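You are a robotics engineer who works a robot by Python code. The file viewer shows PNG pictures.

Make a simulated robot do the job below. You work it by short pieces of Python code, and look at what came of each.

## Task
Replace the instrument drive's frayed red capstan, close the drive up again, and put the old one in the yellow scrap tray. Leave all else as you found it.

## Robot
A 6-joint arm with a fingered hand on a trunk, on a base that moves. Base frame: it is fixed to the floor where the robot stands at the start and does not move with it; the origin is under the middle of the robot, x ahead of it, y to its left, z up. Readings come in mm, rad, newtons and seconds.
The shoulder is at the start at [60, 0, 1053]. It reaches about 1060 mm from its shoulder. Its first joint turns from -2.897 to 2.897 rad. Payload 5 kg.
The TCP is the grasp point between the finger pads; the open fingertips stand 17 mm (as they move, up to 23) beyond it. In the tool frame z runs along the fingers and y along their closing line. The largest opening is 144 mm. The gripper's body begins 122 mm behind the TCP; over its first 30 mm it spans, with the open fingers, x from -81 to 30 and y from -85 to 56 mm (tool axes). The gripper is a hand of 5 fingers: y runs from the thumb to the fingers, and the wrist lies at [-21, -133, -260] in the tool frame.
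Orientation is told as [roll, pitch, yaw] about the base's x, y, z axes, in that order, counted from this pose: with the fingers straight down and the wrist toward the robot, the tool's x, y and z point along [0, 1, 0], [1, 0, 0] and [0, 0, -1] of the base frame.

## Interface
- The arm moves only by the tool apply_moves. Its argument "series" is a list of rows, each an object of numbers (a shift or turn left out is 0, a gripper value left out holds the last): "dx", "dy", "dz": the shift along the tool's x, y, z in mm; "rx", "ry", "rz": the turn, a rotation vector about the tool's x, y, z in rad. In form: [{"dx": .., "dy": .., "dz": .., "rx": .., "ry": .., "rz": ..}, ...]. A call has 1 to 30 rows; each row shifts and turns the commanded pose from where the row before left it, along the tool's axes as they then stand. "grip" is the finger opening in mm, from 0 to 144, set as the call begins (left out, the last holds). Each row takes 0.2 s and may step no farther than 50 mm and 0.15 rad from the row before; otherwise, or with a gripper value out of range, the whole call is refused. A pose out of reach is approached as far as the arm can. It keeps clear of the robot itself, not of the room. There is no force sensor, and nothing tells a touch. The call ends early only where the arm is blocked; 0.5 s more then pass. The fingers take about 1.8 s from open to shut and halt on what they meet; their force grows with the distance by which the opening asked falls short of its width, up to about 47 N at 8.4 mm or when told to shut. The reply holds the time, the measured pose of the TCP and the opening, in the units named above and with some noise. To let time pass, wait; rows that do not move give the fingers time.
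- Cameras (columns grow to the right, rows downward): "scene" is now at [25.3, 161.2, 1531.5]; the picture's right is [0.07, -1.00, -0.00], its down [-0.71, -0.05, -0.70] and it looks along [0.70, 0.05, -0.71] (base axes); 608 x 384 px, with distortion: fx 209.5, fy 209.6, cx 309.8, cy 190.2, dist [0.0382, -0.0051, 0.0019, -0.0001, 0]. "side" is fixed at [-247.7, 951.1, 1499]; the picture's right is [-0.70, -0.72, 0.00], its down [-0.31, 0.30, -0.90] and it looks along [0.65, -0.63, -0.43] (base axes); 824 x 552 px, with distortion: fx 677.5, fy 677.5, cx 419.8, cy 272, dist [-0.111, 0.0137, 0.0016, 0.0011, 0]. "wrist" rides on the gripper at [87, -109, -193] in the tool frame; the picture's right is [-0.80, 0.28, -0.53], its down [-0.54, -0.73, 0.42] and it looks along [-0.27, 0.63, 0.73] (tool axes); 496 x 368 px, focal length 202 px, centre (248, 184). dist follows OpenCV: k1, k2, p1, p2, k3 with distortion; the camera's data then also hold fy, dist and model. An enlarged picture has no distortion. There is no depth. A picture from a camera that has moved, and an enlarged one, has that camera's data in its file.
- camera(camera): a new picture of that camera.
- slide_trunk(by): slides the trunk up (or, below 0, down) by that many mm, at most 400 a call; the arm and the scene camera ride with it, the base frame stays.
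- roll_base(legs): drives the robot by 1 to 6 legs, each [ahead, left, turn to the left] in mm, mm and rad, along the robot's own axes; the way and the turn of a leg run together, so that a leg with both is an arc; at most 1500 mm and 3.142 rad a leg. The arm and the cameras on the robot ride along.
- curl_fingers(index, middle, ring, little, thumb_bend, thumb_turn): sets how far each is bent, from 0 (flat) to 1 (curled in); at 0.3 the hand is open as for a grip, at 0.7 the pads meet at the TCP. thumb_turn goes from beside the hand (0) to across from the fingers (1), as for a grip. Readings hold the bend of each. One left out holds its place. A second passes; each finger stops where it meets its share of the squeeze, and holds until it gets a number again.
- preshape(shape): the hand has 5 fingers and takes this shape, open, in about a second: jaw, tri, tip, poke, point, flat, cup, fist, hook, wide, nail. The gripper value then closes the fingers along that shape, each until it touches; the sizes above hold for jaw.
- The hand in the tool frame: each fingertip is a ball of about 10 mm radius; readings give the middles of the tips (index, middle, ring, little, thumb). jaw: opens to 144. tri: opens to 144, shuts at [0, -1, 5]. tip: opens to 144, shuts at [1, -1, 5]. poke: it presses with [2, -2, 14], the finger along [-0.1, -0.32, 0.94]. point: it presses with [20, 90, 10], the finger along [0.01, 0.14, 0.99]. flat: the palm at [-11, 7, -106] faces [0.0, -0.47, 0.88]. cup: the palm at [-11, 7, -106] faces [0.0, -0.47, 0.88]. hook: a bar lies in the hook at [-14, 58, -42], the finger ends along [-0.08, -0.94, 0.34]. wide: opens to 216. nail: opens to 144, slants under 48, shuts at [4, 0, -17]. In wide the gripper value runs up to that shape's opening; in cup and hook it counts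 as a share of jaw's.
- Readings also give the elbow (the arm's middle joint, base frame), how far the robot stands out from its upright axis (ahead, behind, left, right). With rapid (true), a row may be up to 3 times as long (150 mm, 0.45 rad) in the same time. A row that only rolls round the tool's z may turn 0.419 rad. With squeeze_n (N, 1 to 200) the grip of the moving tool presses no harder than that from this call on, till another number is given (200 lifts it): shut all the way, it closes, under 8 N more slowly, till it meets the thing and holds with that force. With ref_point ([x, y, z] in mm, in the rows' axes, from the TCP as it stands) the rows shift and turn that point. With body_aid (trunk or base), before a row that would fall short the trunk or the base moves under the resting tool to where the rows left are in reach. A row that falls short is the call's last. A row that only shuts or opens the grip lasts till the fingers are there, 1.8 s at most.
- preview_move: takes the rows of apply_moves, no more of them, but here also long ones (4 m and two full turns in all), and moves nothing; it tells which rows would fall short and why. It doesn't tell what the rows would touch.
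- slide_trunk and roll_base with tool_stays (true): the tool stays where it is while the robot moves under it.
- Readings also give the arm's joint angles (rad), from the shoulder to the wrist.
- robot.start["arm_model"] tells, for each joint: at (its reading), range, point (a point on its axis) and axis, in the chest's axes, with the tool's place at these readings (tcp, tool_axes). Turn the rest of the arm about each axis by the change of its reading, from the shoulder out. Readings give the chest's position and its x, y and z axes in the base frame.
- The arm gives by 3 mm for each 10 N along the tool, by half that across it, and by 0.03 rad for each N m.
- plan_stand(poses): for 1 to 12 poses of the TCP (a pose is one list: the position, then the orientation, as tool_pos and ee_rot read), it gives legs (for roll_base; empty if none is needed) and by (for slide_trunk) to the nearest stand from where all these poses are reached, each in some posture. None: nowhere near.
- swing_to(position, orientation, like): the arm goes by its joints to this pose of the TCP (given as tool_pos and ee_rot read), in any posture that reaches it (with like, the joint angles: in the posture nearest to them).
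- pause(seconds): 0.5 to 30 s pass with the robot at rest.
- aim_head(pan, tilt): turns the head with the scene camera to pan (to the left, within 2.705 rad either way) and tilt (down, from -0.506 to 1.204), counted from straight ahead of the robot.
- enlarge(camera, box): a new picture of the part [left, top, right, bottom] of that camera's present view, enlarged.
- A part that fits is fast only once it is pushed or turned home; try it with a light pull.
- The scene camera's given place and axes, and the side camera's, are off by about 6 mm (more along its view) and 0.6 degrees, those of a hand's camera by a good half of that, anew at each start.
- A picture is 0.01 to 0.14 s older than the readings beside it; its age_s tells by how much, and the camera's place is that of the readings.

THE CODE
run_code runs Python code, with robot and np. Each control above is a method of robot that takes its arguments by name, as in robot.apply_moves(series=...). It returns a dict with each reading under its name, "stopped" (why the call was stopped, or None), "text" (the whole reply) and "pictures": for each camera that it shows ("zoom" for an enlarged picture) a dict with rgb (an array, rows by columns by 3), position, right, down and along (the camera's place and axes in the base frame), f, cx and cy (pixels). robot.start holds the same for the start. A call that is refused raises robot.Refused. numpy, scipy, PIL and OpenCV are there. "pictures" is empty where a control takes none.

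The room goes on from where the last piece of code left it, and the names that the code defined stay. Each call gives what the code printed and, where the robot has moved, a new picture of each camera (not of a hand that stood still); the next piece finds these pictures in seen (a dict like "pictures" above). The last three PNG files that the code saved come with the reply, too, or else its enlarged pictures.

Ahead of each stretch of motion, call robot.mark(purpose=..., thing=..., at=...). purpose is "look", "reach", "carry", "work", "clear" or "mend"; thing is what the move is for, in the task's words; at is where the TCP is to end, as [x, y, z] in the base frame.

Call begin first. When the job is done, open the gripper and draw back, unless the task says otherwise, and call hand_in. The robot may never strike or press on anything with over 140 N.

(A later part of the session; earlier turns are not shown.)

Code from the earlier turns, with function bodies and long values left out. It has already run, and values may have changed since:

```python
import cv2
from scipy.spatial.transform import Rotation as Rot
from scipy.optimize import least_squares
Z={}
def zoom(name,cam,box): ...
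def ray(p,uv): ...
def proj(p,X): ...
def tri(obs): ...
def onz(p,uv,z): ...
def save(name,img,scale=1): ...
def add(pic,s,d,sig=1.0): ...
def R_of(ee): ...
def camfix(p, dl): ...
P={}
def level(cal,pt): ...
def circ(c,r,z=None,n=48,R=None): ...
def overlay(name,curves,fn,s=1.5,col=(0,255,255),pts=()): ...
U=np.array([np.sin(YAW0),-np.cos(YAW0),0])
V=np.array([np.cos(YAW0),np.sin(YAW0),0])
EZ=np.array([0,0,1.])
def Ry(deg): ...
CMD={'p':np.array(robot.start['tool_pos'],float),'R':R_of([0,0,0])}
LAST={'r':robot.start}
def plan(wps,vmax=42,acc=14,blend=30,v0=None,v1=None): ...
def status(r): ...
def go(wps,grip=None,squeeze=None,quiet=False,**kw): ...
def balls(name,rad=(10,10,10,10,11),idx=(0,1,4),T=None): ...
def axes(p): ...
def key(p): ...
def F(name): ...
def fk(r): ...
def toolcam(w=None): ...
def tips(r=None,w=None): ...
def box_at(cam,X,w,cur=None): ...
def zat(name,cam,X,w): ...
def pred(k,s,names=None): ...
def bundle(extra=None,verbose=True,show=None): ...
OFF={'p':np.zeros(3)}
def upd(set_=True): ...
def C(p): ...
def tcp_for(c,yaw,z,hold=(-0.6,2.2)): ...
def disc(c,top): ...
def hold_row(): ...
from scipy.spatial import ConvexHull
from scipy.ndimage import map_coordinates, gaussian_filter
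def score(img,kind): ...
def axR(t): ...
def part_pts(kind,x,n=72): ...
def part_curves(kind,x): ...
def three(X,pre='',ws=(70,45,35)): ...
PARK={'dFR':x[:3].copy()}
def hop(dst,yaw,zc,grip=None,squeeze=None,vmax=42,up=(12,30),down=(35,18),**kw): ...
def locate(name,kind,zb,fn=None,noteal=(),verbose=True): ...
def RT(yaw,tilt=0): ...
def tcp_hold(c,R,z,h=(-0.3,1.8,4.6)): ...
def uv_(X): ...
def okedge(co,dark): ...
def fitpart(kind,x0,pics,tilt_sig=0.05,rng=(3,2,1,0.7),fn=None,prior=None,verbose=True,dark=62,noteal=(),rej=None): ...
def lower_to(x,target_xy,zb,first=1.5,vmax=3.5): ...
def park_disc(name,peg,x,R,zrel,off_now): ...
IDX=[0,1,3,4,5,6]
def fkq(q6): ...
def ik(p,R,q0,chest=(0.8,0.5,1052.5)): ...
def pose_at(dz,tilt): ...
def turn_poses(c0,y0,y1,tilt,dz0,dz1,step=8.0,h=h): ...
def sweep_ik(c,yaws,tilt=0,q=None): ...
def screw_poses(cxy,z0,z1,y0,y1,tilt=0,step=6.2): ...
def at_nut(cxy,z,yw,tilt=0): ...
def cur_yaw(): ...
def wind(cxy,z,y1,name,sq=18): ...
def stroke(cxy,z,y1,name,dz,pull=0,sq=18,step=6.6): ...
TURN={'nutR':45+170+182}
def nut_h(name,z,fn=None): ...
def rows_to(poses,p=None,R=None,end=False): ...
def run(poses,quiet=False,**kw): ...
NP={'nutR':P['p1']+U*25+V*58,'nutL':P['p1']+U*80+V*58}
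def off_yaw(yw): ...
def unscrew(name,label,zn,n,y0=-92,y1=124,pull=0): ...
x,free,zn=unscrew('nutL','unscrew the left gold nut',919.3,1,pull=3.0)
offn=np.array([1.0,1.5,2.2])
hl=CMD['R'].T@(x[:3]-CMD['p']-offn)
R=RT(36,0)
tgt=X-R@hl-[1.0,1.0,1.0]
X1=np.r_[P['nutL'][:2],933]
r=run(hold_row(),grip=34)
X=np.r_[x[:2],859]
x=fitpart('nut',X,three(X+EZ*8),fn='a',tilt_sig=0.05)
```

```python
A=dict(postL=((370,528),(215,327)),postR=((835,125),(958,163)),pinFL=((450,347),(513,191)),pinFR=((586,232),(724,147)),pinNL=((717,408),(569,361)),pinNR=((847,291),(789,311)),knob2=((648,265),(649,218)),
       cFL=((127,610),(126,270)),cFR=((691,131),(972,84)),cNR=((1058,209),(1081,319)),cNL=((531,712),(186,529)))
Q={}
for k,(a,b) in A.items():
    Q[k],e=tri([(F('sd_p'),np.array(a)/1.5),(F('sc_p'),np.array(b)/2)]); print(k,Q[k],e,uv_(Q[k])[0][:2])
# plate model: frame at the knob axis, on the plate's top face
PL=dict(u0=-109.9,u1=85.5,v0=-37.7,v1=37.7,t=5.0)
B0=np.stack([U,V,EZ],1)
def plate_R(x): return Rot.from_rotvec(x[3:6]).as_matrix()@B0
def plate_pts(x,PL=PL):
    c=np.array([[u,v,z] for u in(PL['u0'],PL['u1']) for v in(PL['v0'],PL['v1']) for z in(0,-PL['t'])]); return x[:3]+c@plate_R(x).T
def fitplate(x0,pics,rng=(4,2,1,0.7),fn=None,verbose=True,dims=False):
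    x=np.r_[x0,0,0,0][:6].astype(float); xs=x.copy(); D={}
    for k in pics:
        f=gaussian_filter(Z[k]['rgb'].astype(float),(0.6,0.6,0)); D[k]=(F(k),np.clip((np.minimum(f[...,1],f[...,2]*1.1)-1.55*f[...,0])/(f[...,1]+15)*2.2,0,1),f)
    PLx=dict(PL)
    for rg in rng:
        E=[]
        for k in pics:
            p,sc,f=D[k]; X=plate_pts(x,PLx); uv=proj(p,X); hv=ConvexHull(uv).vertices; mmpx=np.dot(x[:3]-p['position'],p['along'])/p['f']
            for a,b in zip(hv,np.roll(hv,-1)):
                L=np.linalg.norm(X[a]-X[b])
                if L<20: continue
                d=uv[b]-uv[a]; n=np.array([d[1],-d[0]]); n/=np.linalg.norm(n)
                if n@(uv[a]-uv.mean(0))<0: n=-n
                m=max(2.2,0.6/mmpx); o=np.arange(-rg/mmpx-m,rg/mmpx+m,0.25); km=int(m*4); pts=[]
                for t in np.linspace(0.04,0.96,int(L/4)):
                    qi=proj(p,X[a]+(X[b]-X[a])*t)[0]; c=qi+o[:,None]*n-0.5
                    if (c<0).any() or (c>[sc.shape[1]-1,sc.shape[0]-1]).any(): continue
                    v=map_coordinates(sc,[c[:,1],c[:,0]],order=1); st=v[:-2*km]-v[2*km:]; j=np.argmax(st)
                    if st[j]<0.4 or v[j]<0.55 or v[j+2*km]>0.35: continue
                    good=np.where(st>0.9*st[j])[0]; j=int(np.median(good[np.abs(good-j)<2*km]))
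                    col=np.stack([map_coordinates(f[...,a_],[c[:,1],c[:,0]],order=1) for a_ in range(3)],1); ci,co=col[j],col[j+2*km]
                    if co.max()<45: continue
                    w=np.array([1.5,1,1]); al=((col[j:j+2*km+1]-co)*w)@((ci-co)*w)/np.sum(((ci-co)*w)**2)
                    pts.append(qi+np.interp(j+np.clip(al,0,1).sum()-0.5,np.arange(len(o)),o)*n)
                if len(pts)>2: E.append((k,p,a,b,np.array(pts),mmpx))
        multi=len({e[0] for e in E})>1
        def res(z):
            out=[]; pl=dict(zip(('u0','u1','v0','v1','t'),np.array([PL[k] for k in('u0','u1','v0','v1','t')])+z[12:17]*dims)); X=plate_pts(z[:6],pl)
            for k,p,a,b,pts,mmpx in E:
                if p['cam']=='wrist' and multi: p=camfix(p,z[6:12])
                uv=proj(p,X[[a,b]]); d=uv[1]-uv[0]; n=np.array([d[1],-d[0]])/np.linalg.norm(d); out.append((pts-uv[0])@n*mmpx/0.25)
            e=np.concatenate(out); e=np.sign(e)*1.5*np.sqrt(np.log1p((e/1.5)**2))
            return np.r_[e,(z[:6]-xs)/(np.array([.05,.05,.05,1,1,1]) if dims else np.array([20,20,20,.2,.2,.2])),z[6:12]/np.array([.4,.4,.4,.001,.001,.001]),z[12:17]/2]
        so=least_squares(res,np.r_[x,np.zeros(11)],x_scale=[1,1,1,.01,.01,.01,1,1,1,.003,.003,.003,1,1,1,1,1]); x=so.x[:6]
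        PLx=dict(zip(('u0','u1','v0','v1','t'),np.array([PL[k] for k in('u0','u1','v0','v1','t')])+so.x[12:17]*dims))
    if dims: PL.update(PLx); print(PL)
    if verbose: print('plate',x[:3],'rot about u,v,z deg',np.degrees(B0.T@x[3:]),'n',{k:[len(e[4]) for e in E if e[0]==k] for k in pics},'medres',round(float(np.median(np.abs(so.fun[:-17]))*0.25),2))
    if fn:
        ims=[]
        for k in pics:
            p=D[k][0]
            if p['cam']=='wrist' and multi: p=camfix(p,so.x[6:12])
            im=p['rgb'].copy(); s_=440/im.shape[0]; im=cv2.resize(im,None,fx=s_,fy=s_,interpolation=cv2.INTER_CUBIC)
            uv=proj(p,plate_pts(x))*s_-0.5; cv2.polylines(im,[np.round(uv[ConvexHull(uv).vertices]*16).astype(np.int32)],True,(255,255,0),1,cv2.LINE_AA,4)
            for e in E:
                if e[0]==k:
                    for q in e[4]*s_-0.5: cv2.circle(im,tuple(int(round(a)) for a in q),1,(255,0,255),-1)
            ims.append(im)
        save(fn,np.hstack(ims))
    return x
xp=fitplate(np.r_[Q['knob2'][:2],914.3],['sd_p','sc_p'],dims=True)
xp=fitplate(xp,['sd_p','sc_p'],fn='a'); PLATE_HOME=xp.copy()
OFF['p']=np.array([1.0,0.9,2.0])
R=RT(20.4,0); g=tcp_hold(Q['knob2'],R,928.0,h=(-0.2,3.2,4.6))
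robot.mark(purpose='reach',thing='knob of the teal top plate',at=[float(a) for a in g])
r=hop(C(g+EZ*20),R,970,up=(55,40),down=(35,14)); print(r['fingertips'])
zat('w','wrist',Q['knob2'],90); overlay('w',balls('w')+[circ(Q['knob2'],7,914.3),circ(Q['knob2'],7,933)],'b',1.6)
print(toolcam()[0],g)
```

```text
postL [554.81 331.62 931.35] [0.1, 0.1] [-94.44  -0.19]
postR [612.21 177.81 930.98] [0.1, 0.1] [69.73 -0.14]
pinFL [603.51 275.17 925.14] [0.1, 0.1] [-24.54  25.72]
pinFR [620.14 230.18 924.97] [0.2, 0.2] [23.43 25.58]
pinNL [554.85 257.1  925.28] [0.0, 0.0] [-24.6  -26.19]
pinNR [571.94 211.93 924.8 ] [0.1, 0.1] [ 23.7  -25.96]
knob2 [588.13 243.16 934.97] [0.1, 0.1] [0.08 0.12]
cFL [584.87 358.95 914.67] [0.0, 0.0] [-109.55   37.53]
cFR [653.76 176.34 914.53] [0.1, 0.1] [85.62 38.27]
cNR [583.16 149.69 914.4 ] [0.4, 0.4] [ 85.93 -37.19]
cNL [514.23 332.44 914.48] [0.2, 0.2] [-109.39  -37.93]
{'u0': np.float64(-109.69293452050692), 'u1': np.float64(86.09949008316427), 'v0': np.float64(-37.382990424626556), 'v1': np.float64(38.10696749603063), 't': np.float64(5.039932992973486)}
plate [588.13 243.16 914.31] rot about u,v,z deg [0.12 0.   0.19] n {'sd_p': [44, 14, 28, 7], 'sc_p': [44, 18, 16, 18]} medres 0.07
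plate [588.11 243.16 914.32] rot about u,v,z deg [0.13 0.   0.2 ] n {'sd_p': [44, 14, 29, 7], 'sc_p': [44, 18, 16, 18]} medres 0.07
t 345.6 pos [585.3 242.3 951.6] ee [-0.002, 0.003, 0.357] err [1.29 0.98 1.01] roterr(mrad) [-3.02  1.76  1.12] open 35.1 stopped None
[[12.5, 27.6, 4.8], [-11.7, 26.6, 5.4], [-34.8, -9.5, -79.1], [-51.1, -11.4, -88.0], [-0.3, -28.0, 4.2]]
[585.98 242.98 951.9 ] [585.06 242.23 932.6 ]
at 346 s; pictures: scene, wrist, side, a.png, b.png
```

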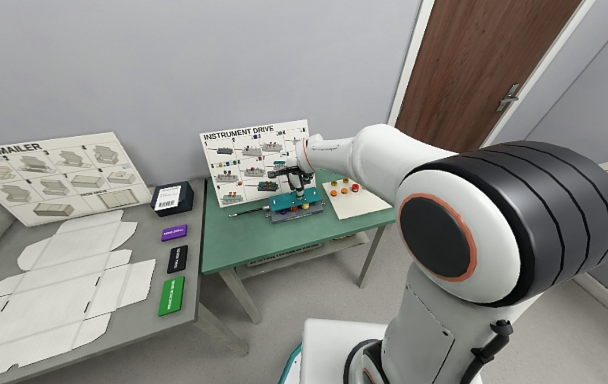

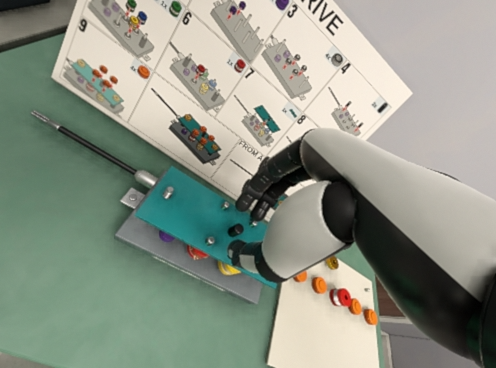

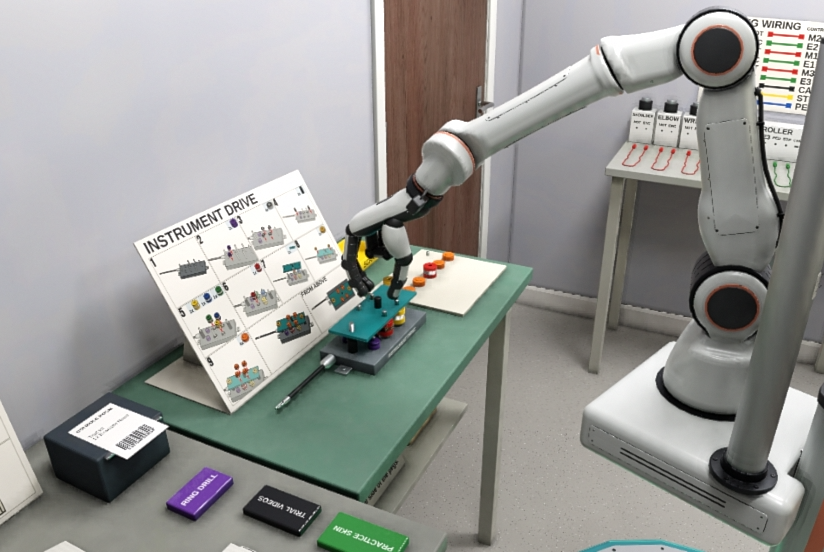

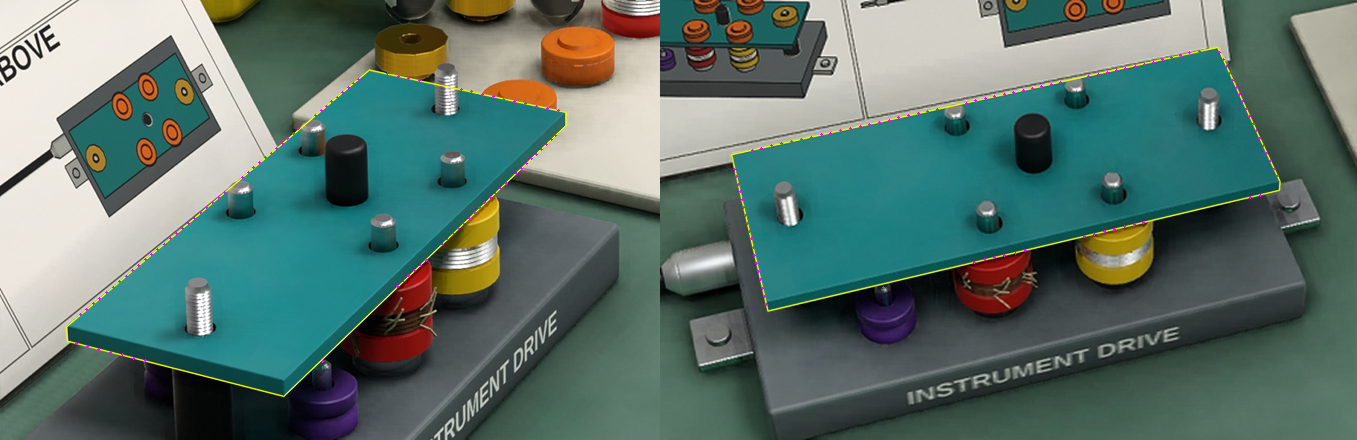

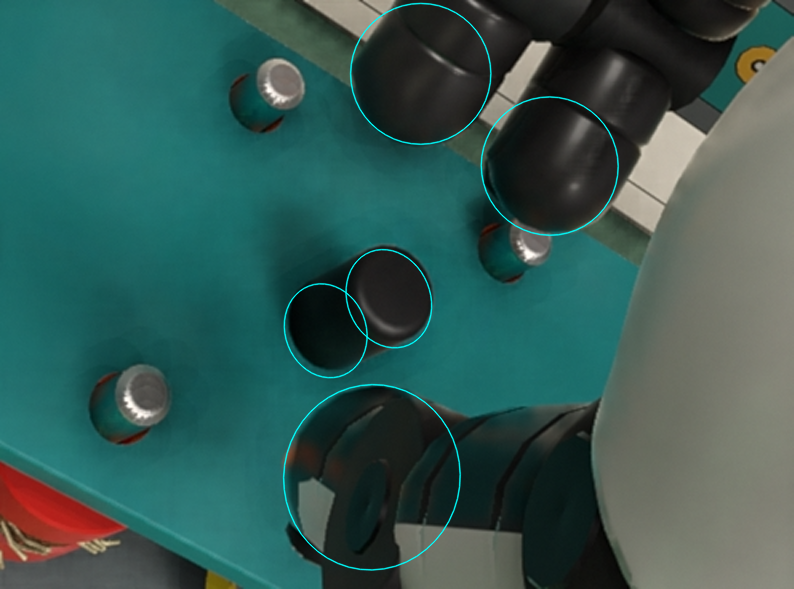

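```python
r=go([(C(g+EZ*12),R),(C(g),R)],vmax=7,acc=3,v0=5,v1=2,blend=3,grip=19); print(r['fingertips'])
r=run(hold_row()*2,grip=0,squeeze_n=32); print(r['fingertips'])
def plate_pics(c,ws=(330,125,80)):
    c=np.array(c[:3])-U*12
    zat('pw','wrist',c,ws[0]); zat('ps','side',c,ws[1]); zat('pc','scene',c,ws[2]); return ['pw','ps','pc']
xp=fitplate(PLATE_HOME,plate_pics(PLATE_HOME)); pg0=CMD['p'].copy()
zat('w','wrist',Q['knob2'],70); save('b',Z['w']['rgb'],1.5)
robot.mark(purpose='carry',thing='teal top plate, off its pins',at=[float(a) for a in CMD['p']+EZ*28])
r=go([(CMD['p']+EZ*8,R)],vmax=3,acc=1,v0=2,v1=3); print(r['fingertips'])
xp=fitplate(xp+[0,0,7.5,0,0,0],plate_pics(xp[:3]+EZ*8),fn='a')
```

```text
t 347.0 pos [585.  243.3 933.6] ee [0.0, 0.003, 0.357] err [0.9  1.95 3.01] roterr(mrad) [-1.15  2.46  1.12] open 19.0 stopped None
[[11.5, 15.3, 4.3], [-12.8, 15.0, 2.6], [-35.5, -7.9, -83.5], [-51.2, -11.1, -91.5], [0.1, -12.1, 2.2]]
t 348.1 pos [582.4 241.2 931.9] ee [0.0, 0.003, 0.358] err [-1.7  -0.15  1.31] roterr(mrad) [-1.15  2.46  2.12] open 11.4 stopped None
[[12.2, 13.0, 3.8], [-14.0, 10.5, 3.6], [-35.0, -8.8, -91.1], [-52.6, -8.9, -97.6], [1.8, -8.1, 1.7]]
plate [588.33 243.24 914.64] rot about u,v,z deg [-2.51  0.07  0.01] n {'pw': [21, 5, 46, 18], 'ps': [31, 7, 25, 10], 'pc': [31, 18, 16, 17]} medres 0.08
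t 349.4 pos [583.2 242.7 938.5] ee [-0.001, 0.007, 0.358] err [-0.9   1.35 -0.09] roterr(mrad) [-3.49  5.86  2.12] open 9.0 stopped None
[[11.4, 13.5, 5.0], [-14.4, 7.5, 2.0], [-34.5, -5.5, -93.0], [-52.3, -8.3, -100.1], [1.5, -7.2, 1.5]]
plate [588.13 243.15 919.16] rot about u,v,z deg [-6.01 -2.18 -0.07] n {'pw': [44, 18, 20, 5], 'ps': [30, 6, 25, 10], 'pc': [11, 17, 32, 18]} medres 0.12
at 349 s; pictures: scene, wrist, side, b.png, a.png
```

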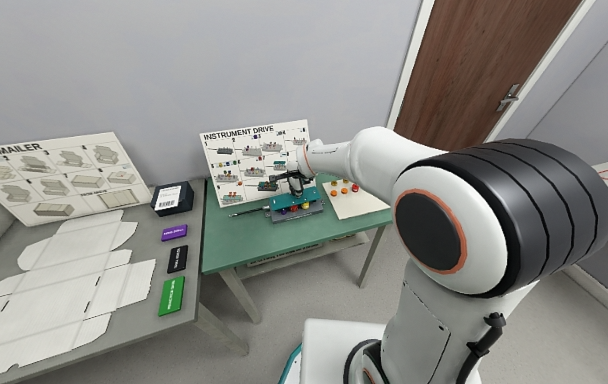

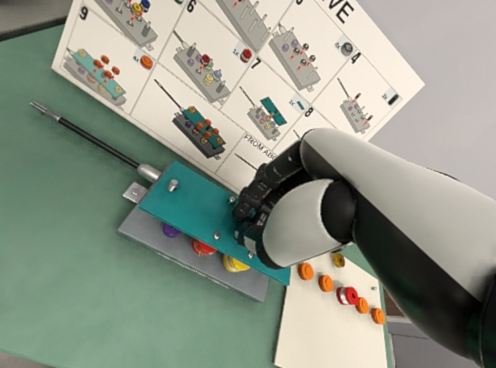

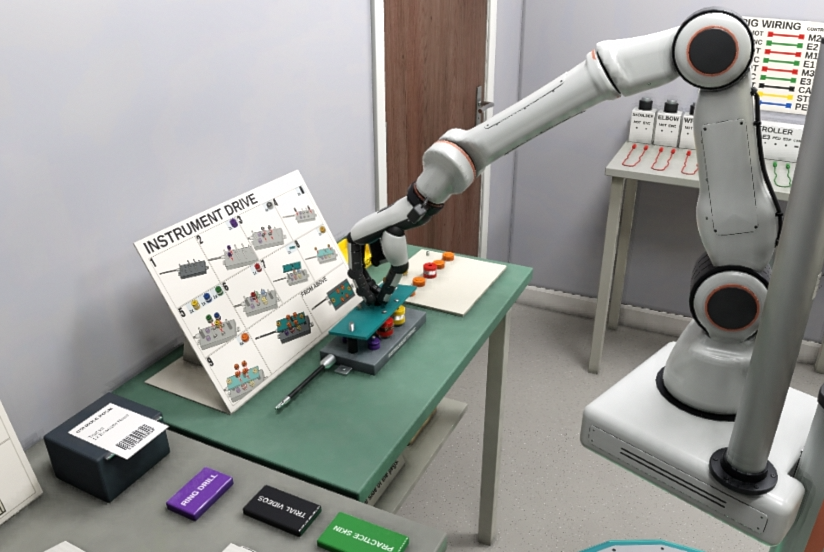

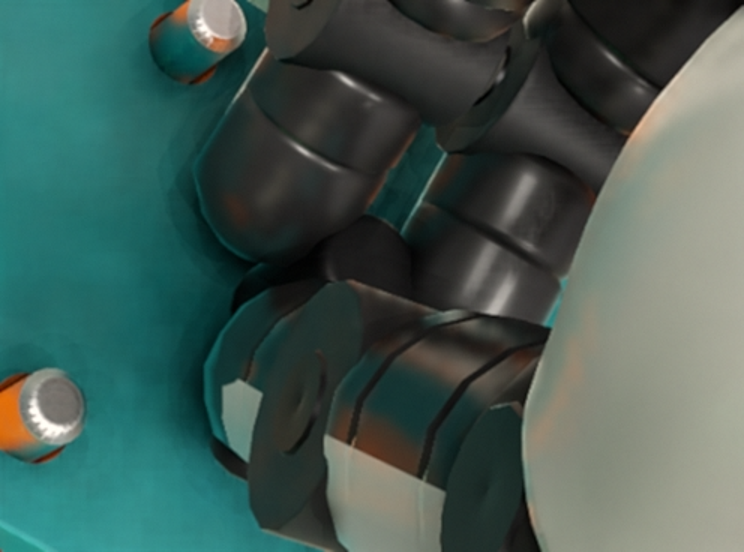

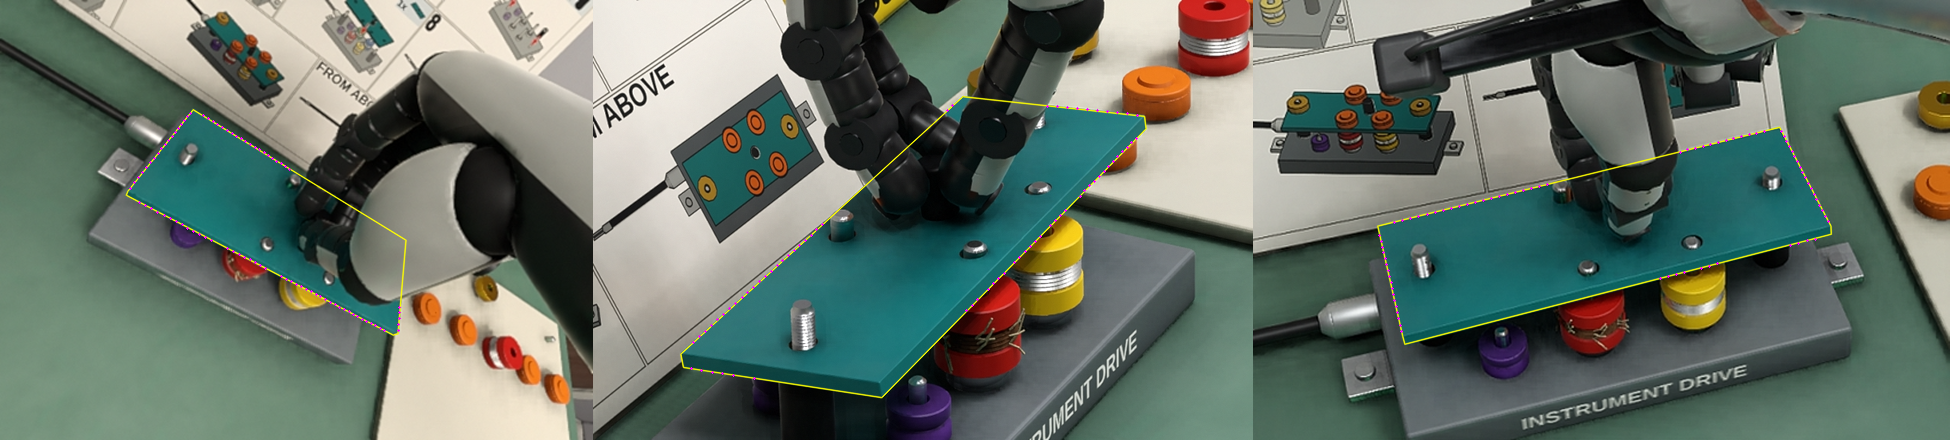

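```python
r=go([(CMD['p']-V*3.5,R)],vmax=2,acc=1,v0=2,v1=2); print(r['fingertips']); upd(False)
xp=fitplate(xp,plate_pics(xp),fn='a')
zat('s','side',Q['knob2'],50); overlay('s',balls('s'),'b',1.2)
```

```text
t 350.2 pos [578.4 241.1 940.1] ee [0.0, 0.003, 0.355] err [-2.42  0.97  1.51] roterr(mrad) [-1.15  2.46 -0.88] open 3.5 stopped None
[[10.8, 6.0, 2.5], [-12.6, -0.9, -1.6], [-34.5, -5.5, -93.0], [-52.3, -8.3, -100.1], [1.1, -2.0, -0.1]]
true [578.53 241.92 940.95] true-cmd [-2.29  1.79  2.36] rot [-0.56  3.17  0.58]
plate [588.19 242.82 919.41] rot about u,v,z deg [-10.73   0.13   0.02] n {'pw': [41, 18, 20, 6], 'ps': [30, 6, 14, 10], 'pc': [9, 18, 32, 18]} medres 0.11
at 350 s; pictures: scene, wrist, side, a.png, b.png
```

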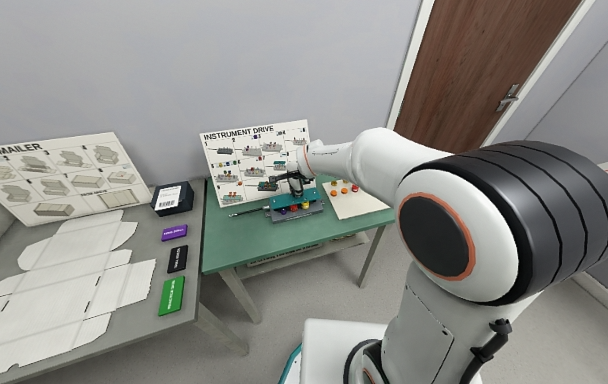

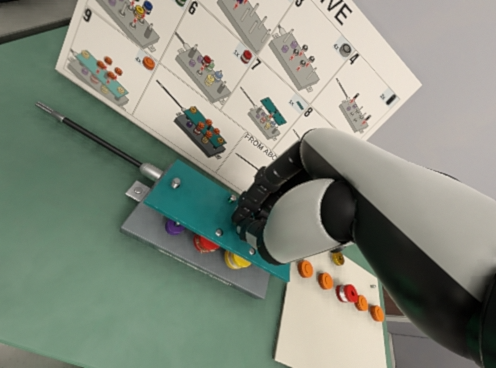

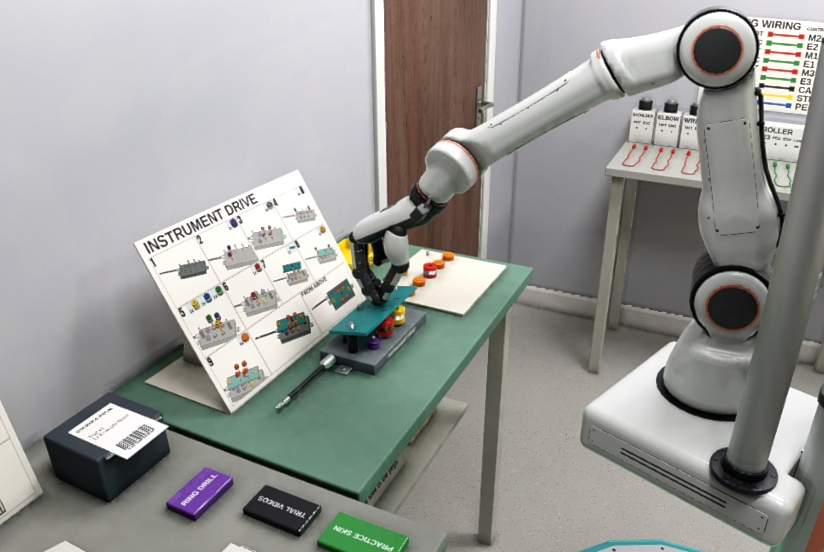

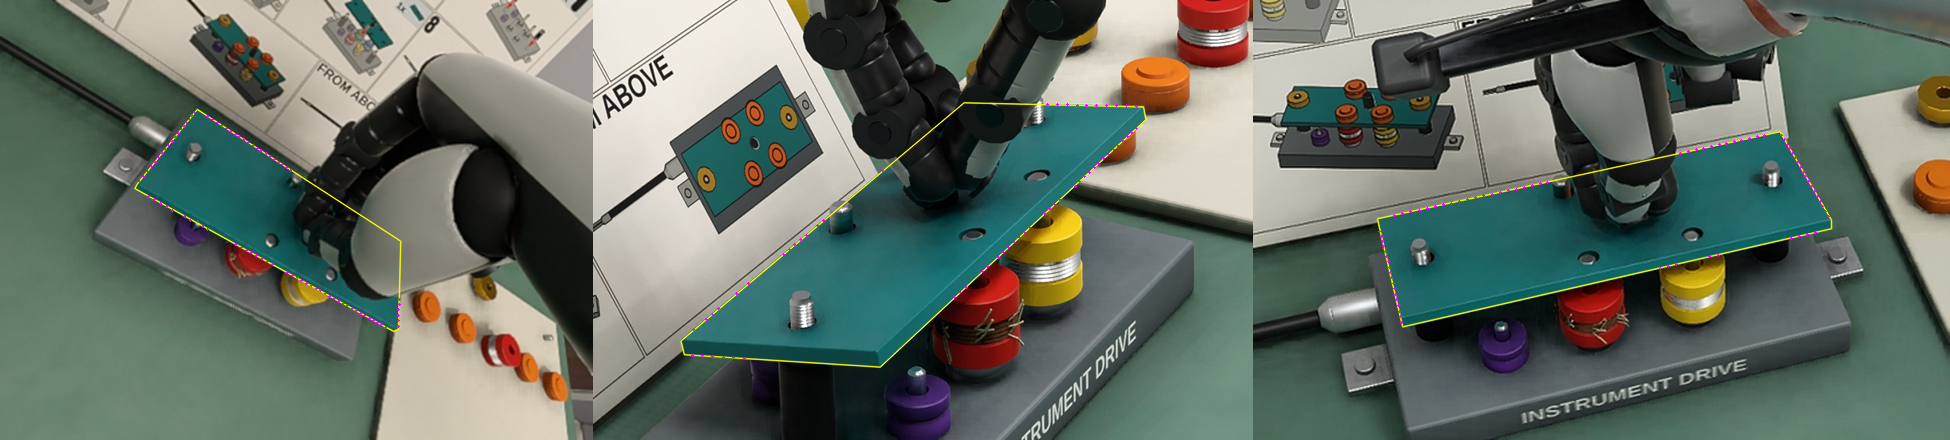

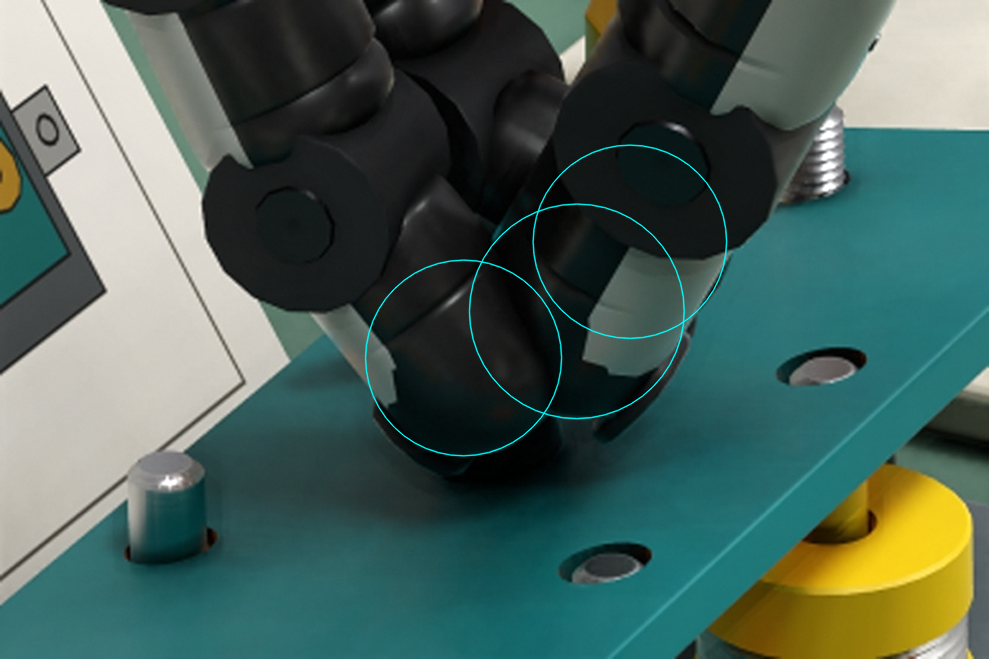

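```python
robot.mark(purpose='mend',thing='teal top plate, cocked in the grip: set it back and grip anew',at=[float(a) for a in CMD['p']-EZ*4])
r=go([(CMD['p']-EZ*4+V*1,R)],vmax=2,acc=1,v0=2,v1=2)
r=run(hold_row(),grip=24,squeeze_n=14); print(r['fingertips'])
xp=fitplate(PLATE_HOME,plate_pics(PLATE_HOME),fn='a',rng=(8,4,2,1,0.7))
q=np.array(LAST['r']['joint angles'])[IDX]
print(sweep_ik(np.r_[612,-25,877.],np.arange(30,121,10),q=q)[-4:])
```

```text
t 351.3 pos [581.3 240.5 940. ] ee [-0.002, -0.003, 0.356] err [-0.46  0.02  5.41] roterr(mrad) [-0.93 -3.86  0.12] open 0.0 stopped None
t 353.2 pos [582.  241.  936.1] ee [0.0, 0.001, 0.356] err [0.24 0.52 1.51] roterr(mrad) [-0.45  0.59  0.12] open 24.1 stopped None
[[11.0, 22.0, 4.7], [-11.5, 23.8, 6.1], [-35.1, -9.6, -78.7], [-50.2, -11.9, -87.9], [0.0, -23.7, 4.9]]
plate [587.8  244.65 914.32] rot about u,v,z deg [0.17 0.05 0.01] n {'pw': [22, 31, 18], 'ps': [28, 9, 27, 6], 'pc': [32, 18, 19, 17]} medres 0.11
[[ 90.     0.27   0.58   1.55   0.21   1.52  -2.57   0.  ]
 [100.     0.25   0.64   1.46   0.09   1.66  -2.71   0.  ]
 [110.     0.23   0.69   1.38  -0.03   1.79  -2.87   0.  ]
 [120.     0.2    0.73   1.3   -0.15   1.92  -3.03   0.  ]]
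at 353 s; pictures: scene, wrist, side, a.png
```

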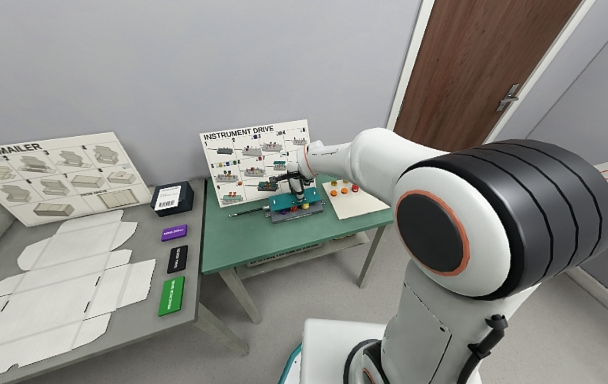

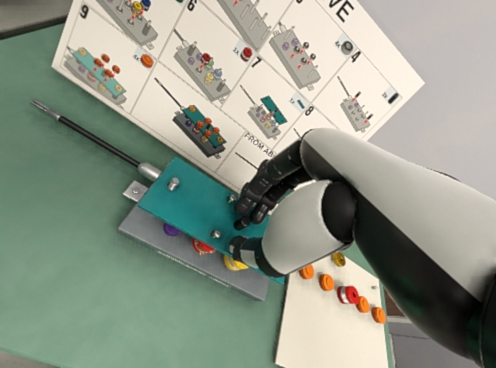

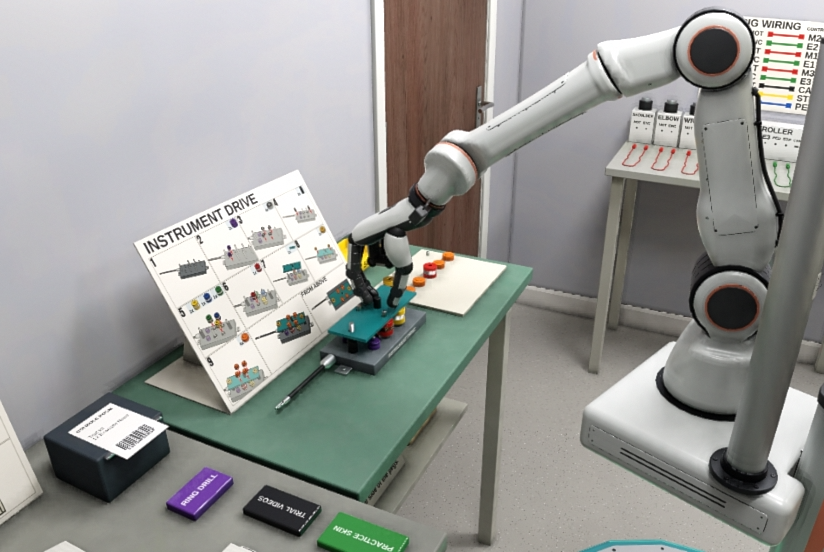

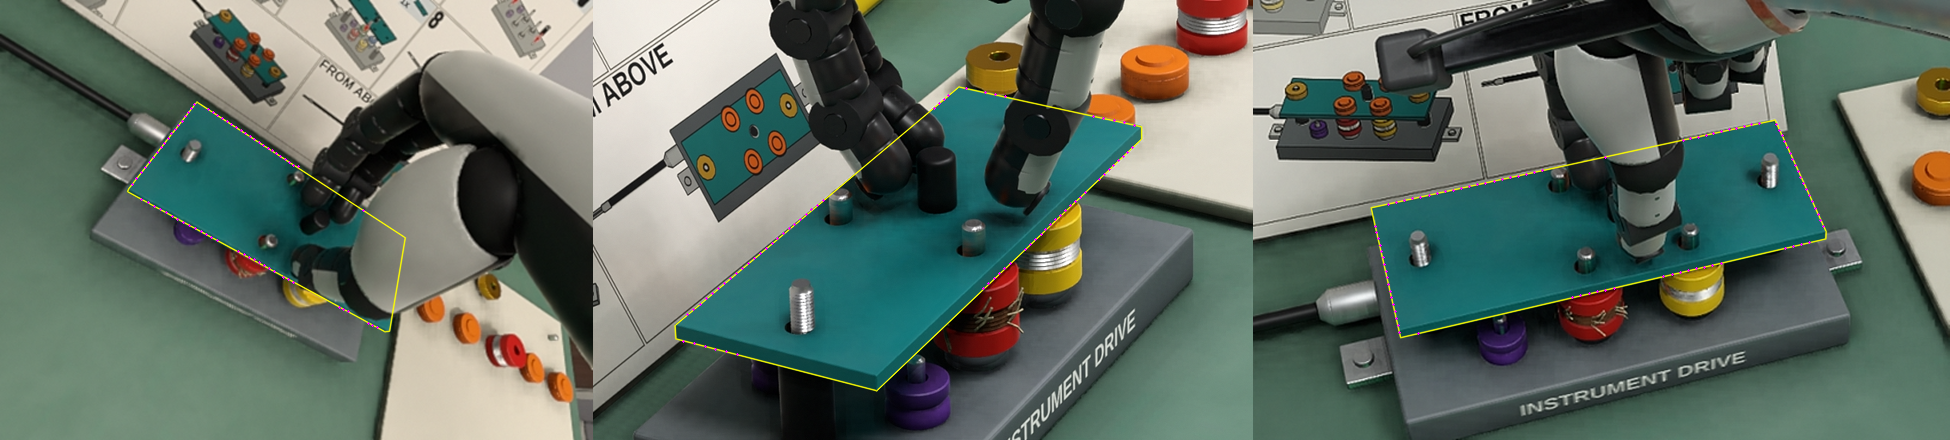

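```python
import inspect
print(CMD, OFF)
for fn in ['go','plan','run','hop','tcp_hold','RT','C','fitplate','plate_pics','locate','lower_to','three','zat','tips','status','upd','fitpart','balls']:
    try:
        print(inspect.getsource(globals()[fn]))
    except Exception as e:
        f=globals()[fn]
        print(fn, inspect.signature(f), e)
r=robot.camera(camera='scene'); print(r['text'])
```

```text
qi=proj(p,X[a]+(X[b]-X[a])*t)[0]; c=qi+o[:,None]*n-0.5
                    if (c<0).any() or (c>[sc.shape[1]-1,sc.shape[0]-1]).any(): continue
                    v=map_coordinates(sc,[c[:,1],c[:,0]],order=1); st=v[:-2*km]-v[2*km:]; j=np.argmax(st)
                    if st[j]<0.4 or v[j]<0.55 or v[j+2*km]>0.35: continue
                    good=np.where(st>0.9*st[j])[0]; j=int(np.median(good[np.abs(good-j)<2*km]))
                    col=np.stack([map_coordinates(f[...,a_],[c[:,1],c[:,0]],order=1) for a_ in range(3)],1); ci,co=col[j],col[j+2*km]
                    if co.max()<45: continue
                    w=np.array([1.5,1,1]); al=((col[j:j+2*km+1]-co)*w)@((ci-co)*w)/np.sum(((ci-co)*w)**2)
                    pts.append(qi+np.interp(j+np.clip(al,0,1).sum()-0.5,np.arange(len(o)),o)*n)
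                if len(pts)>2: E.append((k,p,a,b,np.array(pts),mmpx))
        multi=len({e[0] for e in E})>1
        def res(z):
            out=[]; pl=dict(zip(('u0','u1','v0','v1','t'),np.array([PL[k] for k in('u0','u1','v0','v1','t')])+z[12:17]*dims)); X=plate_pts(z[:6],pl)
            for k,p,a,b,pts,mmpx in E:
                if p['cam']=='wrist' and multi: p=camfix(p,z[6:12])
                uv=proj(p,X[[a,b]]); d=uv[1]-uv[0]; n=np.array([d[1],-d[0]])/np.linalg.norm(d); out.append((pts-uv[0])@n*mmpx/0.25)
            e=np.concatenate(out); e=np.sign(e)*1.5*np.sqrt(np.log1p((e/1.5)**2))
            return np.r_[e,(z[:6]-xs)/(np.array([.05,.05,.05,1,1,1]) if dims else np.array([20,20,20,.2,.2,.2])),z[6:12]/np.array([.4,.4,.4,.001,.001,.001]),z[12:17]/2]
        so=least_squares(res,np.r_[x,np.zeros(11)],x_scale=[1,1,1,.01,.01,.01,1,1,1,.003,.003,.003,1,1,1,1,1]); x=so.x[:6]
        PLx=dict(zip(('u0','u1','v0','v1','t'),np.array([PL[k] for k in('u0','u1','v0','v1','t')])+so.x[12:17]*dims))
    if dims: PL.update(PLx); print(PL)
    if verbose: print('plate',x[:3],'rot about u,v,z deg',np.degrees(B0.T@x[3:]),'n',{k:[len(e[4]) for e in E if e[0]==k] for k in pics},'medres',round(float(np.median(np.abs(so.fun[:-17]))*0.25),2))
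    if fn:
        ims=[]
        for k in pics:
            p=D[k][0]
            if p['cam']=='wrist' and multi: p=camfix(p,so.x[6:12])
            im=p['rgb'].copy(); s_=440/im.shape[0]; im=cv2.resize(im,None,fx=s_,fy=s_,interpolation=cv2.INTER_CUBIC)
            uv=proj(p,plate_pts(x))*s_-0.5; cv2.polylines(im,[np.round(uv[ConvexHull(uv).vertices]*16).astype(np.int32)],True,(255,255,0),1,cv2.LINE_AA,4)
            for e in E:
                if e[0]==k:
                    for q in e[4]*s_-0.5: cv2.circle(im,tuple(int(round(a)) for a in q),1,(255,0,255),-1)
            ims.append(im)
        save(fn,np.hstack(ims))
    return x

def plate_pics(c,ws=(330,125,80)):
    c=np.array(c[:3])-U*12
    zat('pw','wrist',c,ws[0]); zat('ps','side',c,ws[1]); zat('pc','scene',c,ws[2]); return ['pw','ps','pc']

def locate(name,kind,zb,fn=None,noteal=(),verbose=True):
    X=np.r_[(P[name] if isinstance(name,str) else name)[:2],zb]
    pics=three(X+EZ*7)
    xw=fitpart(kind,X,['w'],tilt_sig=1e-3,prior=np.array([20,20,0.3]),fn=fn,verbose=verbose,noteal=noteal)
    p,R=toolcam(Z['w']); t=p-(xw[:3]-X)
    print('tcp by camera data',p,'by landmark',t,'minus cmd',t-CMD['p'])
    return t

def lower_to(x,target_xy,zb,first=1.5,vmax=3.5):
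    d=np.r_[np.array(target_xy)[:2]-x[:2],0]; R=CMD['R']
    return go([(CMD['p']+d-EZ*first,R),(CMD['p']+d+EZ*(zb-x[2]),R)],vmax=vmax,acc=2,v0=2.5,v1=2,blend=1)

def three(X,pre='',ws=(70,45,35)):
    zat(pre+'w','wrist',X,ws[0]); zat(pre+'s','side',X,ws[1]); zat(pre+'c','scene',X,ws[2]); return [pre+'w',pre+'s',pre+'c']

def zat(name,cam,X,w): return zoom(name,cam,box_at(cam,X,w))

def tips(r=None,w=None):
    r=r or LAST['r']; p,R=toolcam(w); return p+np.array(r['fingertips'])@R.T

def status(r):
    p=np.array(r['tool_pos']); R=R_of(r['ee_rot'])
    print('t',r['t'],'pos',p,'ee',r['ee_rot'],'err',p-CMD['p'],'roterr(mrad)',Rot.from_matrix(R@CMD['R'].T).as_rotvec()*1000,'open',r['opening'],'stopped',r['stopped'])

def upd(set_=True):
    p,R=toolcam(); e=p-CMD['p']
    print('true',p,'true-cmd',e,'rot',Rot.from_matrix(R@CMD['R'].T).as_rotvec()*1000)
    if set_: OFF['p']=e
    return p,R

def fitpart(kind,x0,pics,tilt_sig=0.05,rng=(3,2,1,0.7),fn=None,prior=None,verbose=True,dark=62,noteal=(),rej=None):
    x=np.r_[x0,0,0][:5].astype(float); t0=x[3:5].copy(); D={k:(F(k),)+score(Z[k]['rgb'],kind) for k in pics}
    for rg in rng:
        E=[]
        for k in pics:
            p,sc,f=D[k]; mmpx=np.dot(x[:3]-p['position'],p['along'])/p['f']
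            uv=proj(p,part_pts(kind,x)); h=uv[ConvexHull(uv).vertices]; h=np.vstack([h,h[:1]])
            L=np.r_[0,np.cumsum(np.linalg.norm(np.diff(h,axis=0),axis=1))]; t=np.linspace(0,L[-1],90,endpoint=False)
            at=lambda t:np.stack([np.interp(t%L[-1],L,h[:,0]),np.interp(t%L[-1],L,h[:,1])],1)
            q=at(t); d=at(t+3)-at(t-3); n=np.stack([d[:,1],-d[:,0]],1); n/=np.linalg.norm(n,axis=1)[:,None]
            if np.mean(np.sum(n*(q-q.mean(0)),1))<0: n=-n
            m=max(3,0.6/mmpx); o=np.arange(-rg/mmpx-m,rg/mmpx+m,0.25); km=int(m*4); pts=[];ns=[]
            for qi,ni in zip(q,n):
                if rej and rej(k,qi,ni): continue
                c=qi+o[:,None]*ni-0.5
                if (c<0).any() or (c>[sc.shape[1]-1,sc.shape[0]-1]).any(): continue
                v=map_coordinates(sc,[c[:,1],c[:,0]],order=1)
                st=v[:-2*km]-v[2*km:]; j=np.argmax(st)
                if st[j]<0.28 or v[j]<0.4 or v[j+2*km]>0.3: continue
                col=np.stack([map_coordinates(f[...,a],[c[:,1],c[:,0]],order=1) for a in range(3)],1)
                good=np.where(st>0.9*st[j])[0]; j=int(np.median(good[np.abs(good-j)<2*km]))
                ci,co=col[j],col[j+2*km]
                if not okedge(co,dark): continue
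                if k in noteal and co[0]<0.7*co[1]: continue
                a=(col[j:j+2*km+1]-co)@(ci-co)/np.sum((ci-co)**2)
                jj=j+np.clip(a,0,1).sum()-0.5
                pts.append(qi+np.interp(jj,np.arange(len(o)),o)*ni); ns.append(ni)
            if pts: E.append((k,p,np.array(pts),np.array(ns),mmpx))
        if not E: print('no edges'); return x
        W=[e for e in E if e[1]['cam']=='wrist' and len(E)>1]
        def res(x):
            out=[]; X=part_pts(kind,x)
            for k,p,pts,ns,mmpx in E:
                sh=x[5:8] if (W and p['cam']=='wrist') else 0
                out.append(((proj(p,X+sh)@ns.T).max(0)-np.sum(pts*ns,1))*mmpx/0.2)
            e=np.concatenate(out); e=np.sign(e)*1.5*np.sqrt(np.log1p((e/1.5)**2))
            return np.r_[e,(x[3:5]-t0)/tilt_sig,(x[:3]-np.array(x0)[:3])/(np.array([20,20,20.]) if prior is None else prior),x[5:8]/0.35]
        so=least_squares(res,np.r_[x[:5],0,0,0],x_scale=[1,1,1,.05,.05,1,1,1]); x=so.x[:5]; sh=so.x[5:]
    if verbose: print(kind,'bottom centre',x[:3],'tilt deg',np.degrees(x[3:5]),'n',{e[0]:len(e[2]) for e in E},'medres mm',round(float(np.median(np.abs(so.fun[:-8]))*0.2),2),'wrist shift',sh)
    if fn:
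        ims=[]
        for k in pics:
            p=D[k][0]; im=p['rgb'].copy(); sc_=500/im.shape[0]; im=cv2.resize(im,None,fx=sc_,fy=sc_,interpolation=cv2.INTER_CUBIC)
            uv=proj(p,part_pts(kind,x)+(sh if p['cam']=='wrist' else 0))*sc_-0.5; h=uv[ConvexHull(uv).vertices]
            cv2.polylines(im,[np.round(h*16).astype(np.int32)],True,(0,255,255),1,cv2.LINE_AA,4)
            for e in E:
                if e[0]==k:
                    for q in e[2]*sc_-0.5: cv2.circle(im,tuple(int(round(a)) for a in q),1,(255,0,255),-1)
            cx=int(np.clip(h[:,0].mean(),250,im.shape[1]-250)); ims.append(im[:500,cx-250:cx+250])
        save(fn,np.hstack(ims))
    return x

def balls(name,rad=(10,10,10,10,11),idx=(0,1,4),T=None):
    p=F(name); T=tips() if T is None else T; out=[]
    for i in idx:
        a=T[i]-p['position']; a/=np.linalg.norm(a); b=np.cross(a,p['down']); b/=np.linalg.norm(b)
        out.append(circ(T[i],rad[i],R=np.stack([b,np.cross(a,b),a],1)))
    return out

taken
at 353 s; pictures: none, as the robot has not moved
```

```python
zat('a','scene',np.array([680,120,880.]),330); zat('b','side',np.array([650,150,890.]),330)
r=robot.camera(camera='wrist')
save('o1.png',Z['a']['rgb'],1); save('o2.png',Z['b']['rgb'],1); save('o3.png',r['pictures']['wrist']['rgb'],2)
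```

```text
at 353 s; pictures: o1.png.png, o2.png.png, o3.png.png
```

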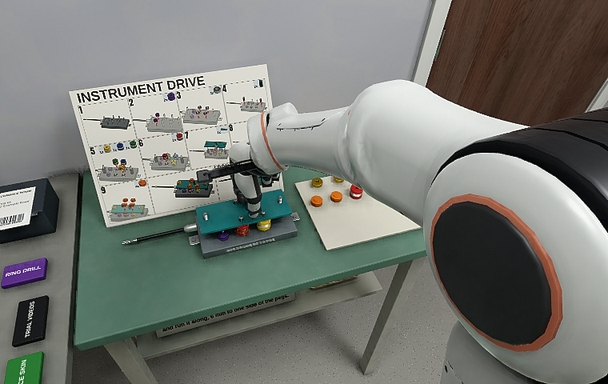

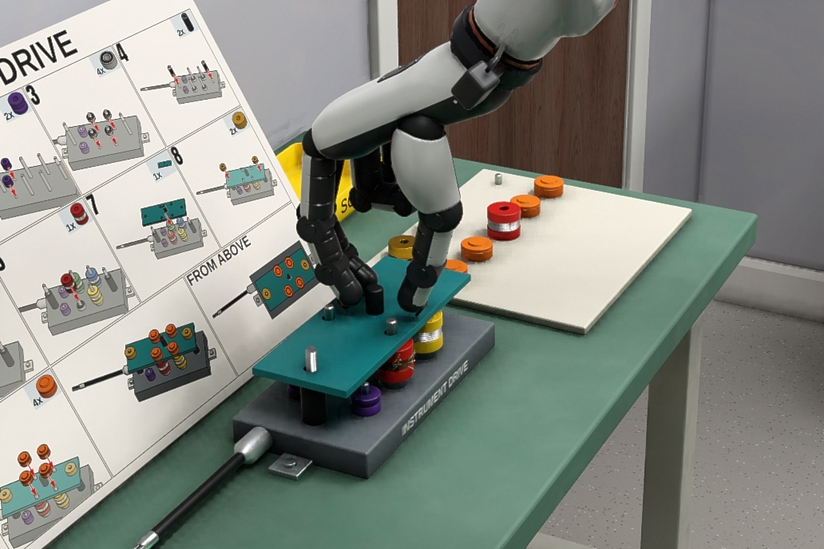

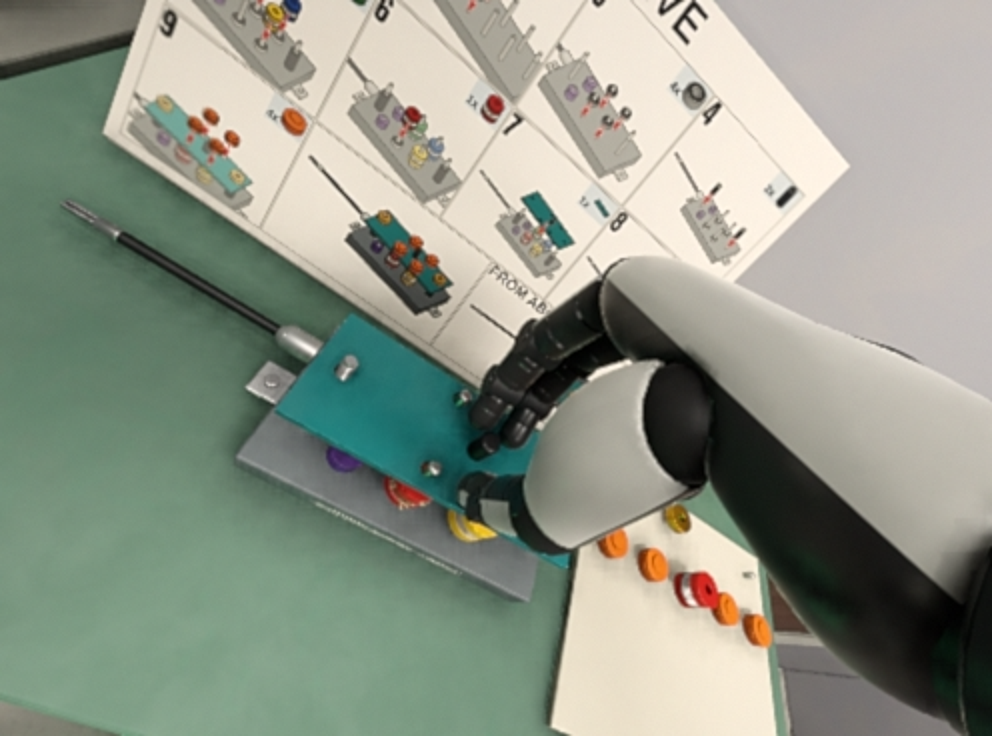

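```python
kn=xp[:2].copy(); print(xp)
YP=105
robot.mark(purpose='mend',thing='teal plate',at=[float(kn[0]),float(kn[1]),962.0])
go([(np.r_[CMD['p'][:2],960],CMD['R']),(C(np.r_[kn,964]),YP)],blend=[(8,20)],vmax=42,acc=14)
r=robot.preshape(shape='tip'); LAST['r']=r; print(r['text'])
```

```text
[587.8  244.65 914.32   0.    -0.     0.  ]
t 356.6 pos [588.1 244.1 964.2] ee [0.001, -0.001, 1.832] err [1.3  0.35 2.21] roterr(mrad) [ 0.6   0.87 -0.88] open 24.1 stopped None
t: 357.5
tool_pos: [588.0, 244.1, 964.0]
ee_rot: [0.002, 0.001, 1.827]
opening: 135.9
shape: tip
bend: [0.31, 0.92, 0.95, 0.96, 0.33, 0.97]
fingertips: [[1.0, 79.0, 4.8], [-11.8, -5.0, -64.7], [-35.1, -9.6, -78.7], [-50.2, -11.9, -87.9], [-0.2, -83.6, 2.8]]
joint angles: [-0.204, 0.487, 0.0, 1.48, 0.227, 1.534, -2.309]
elbow: [257.7, 41.5, 1347.1]
trunk travel left (down, up): [-462.0, 128.0]
robot x, y, heading: [-0.9, -3.0, -0.001]
stands out: [708.0, 319.0, 336.0, 319.0]
chest position: [1.1, 0.6, 1053.2]
chest axes: [[1.0, 0.0, -0.0013], [0.0, 1.0, -0.0009], [0.0013, 0.0009, 1.0]]
head pan, tilt: [0.065, 0.794]
at 358 s; pictures: scene, wrist, side
```

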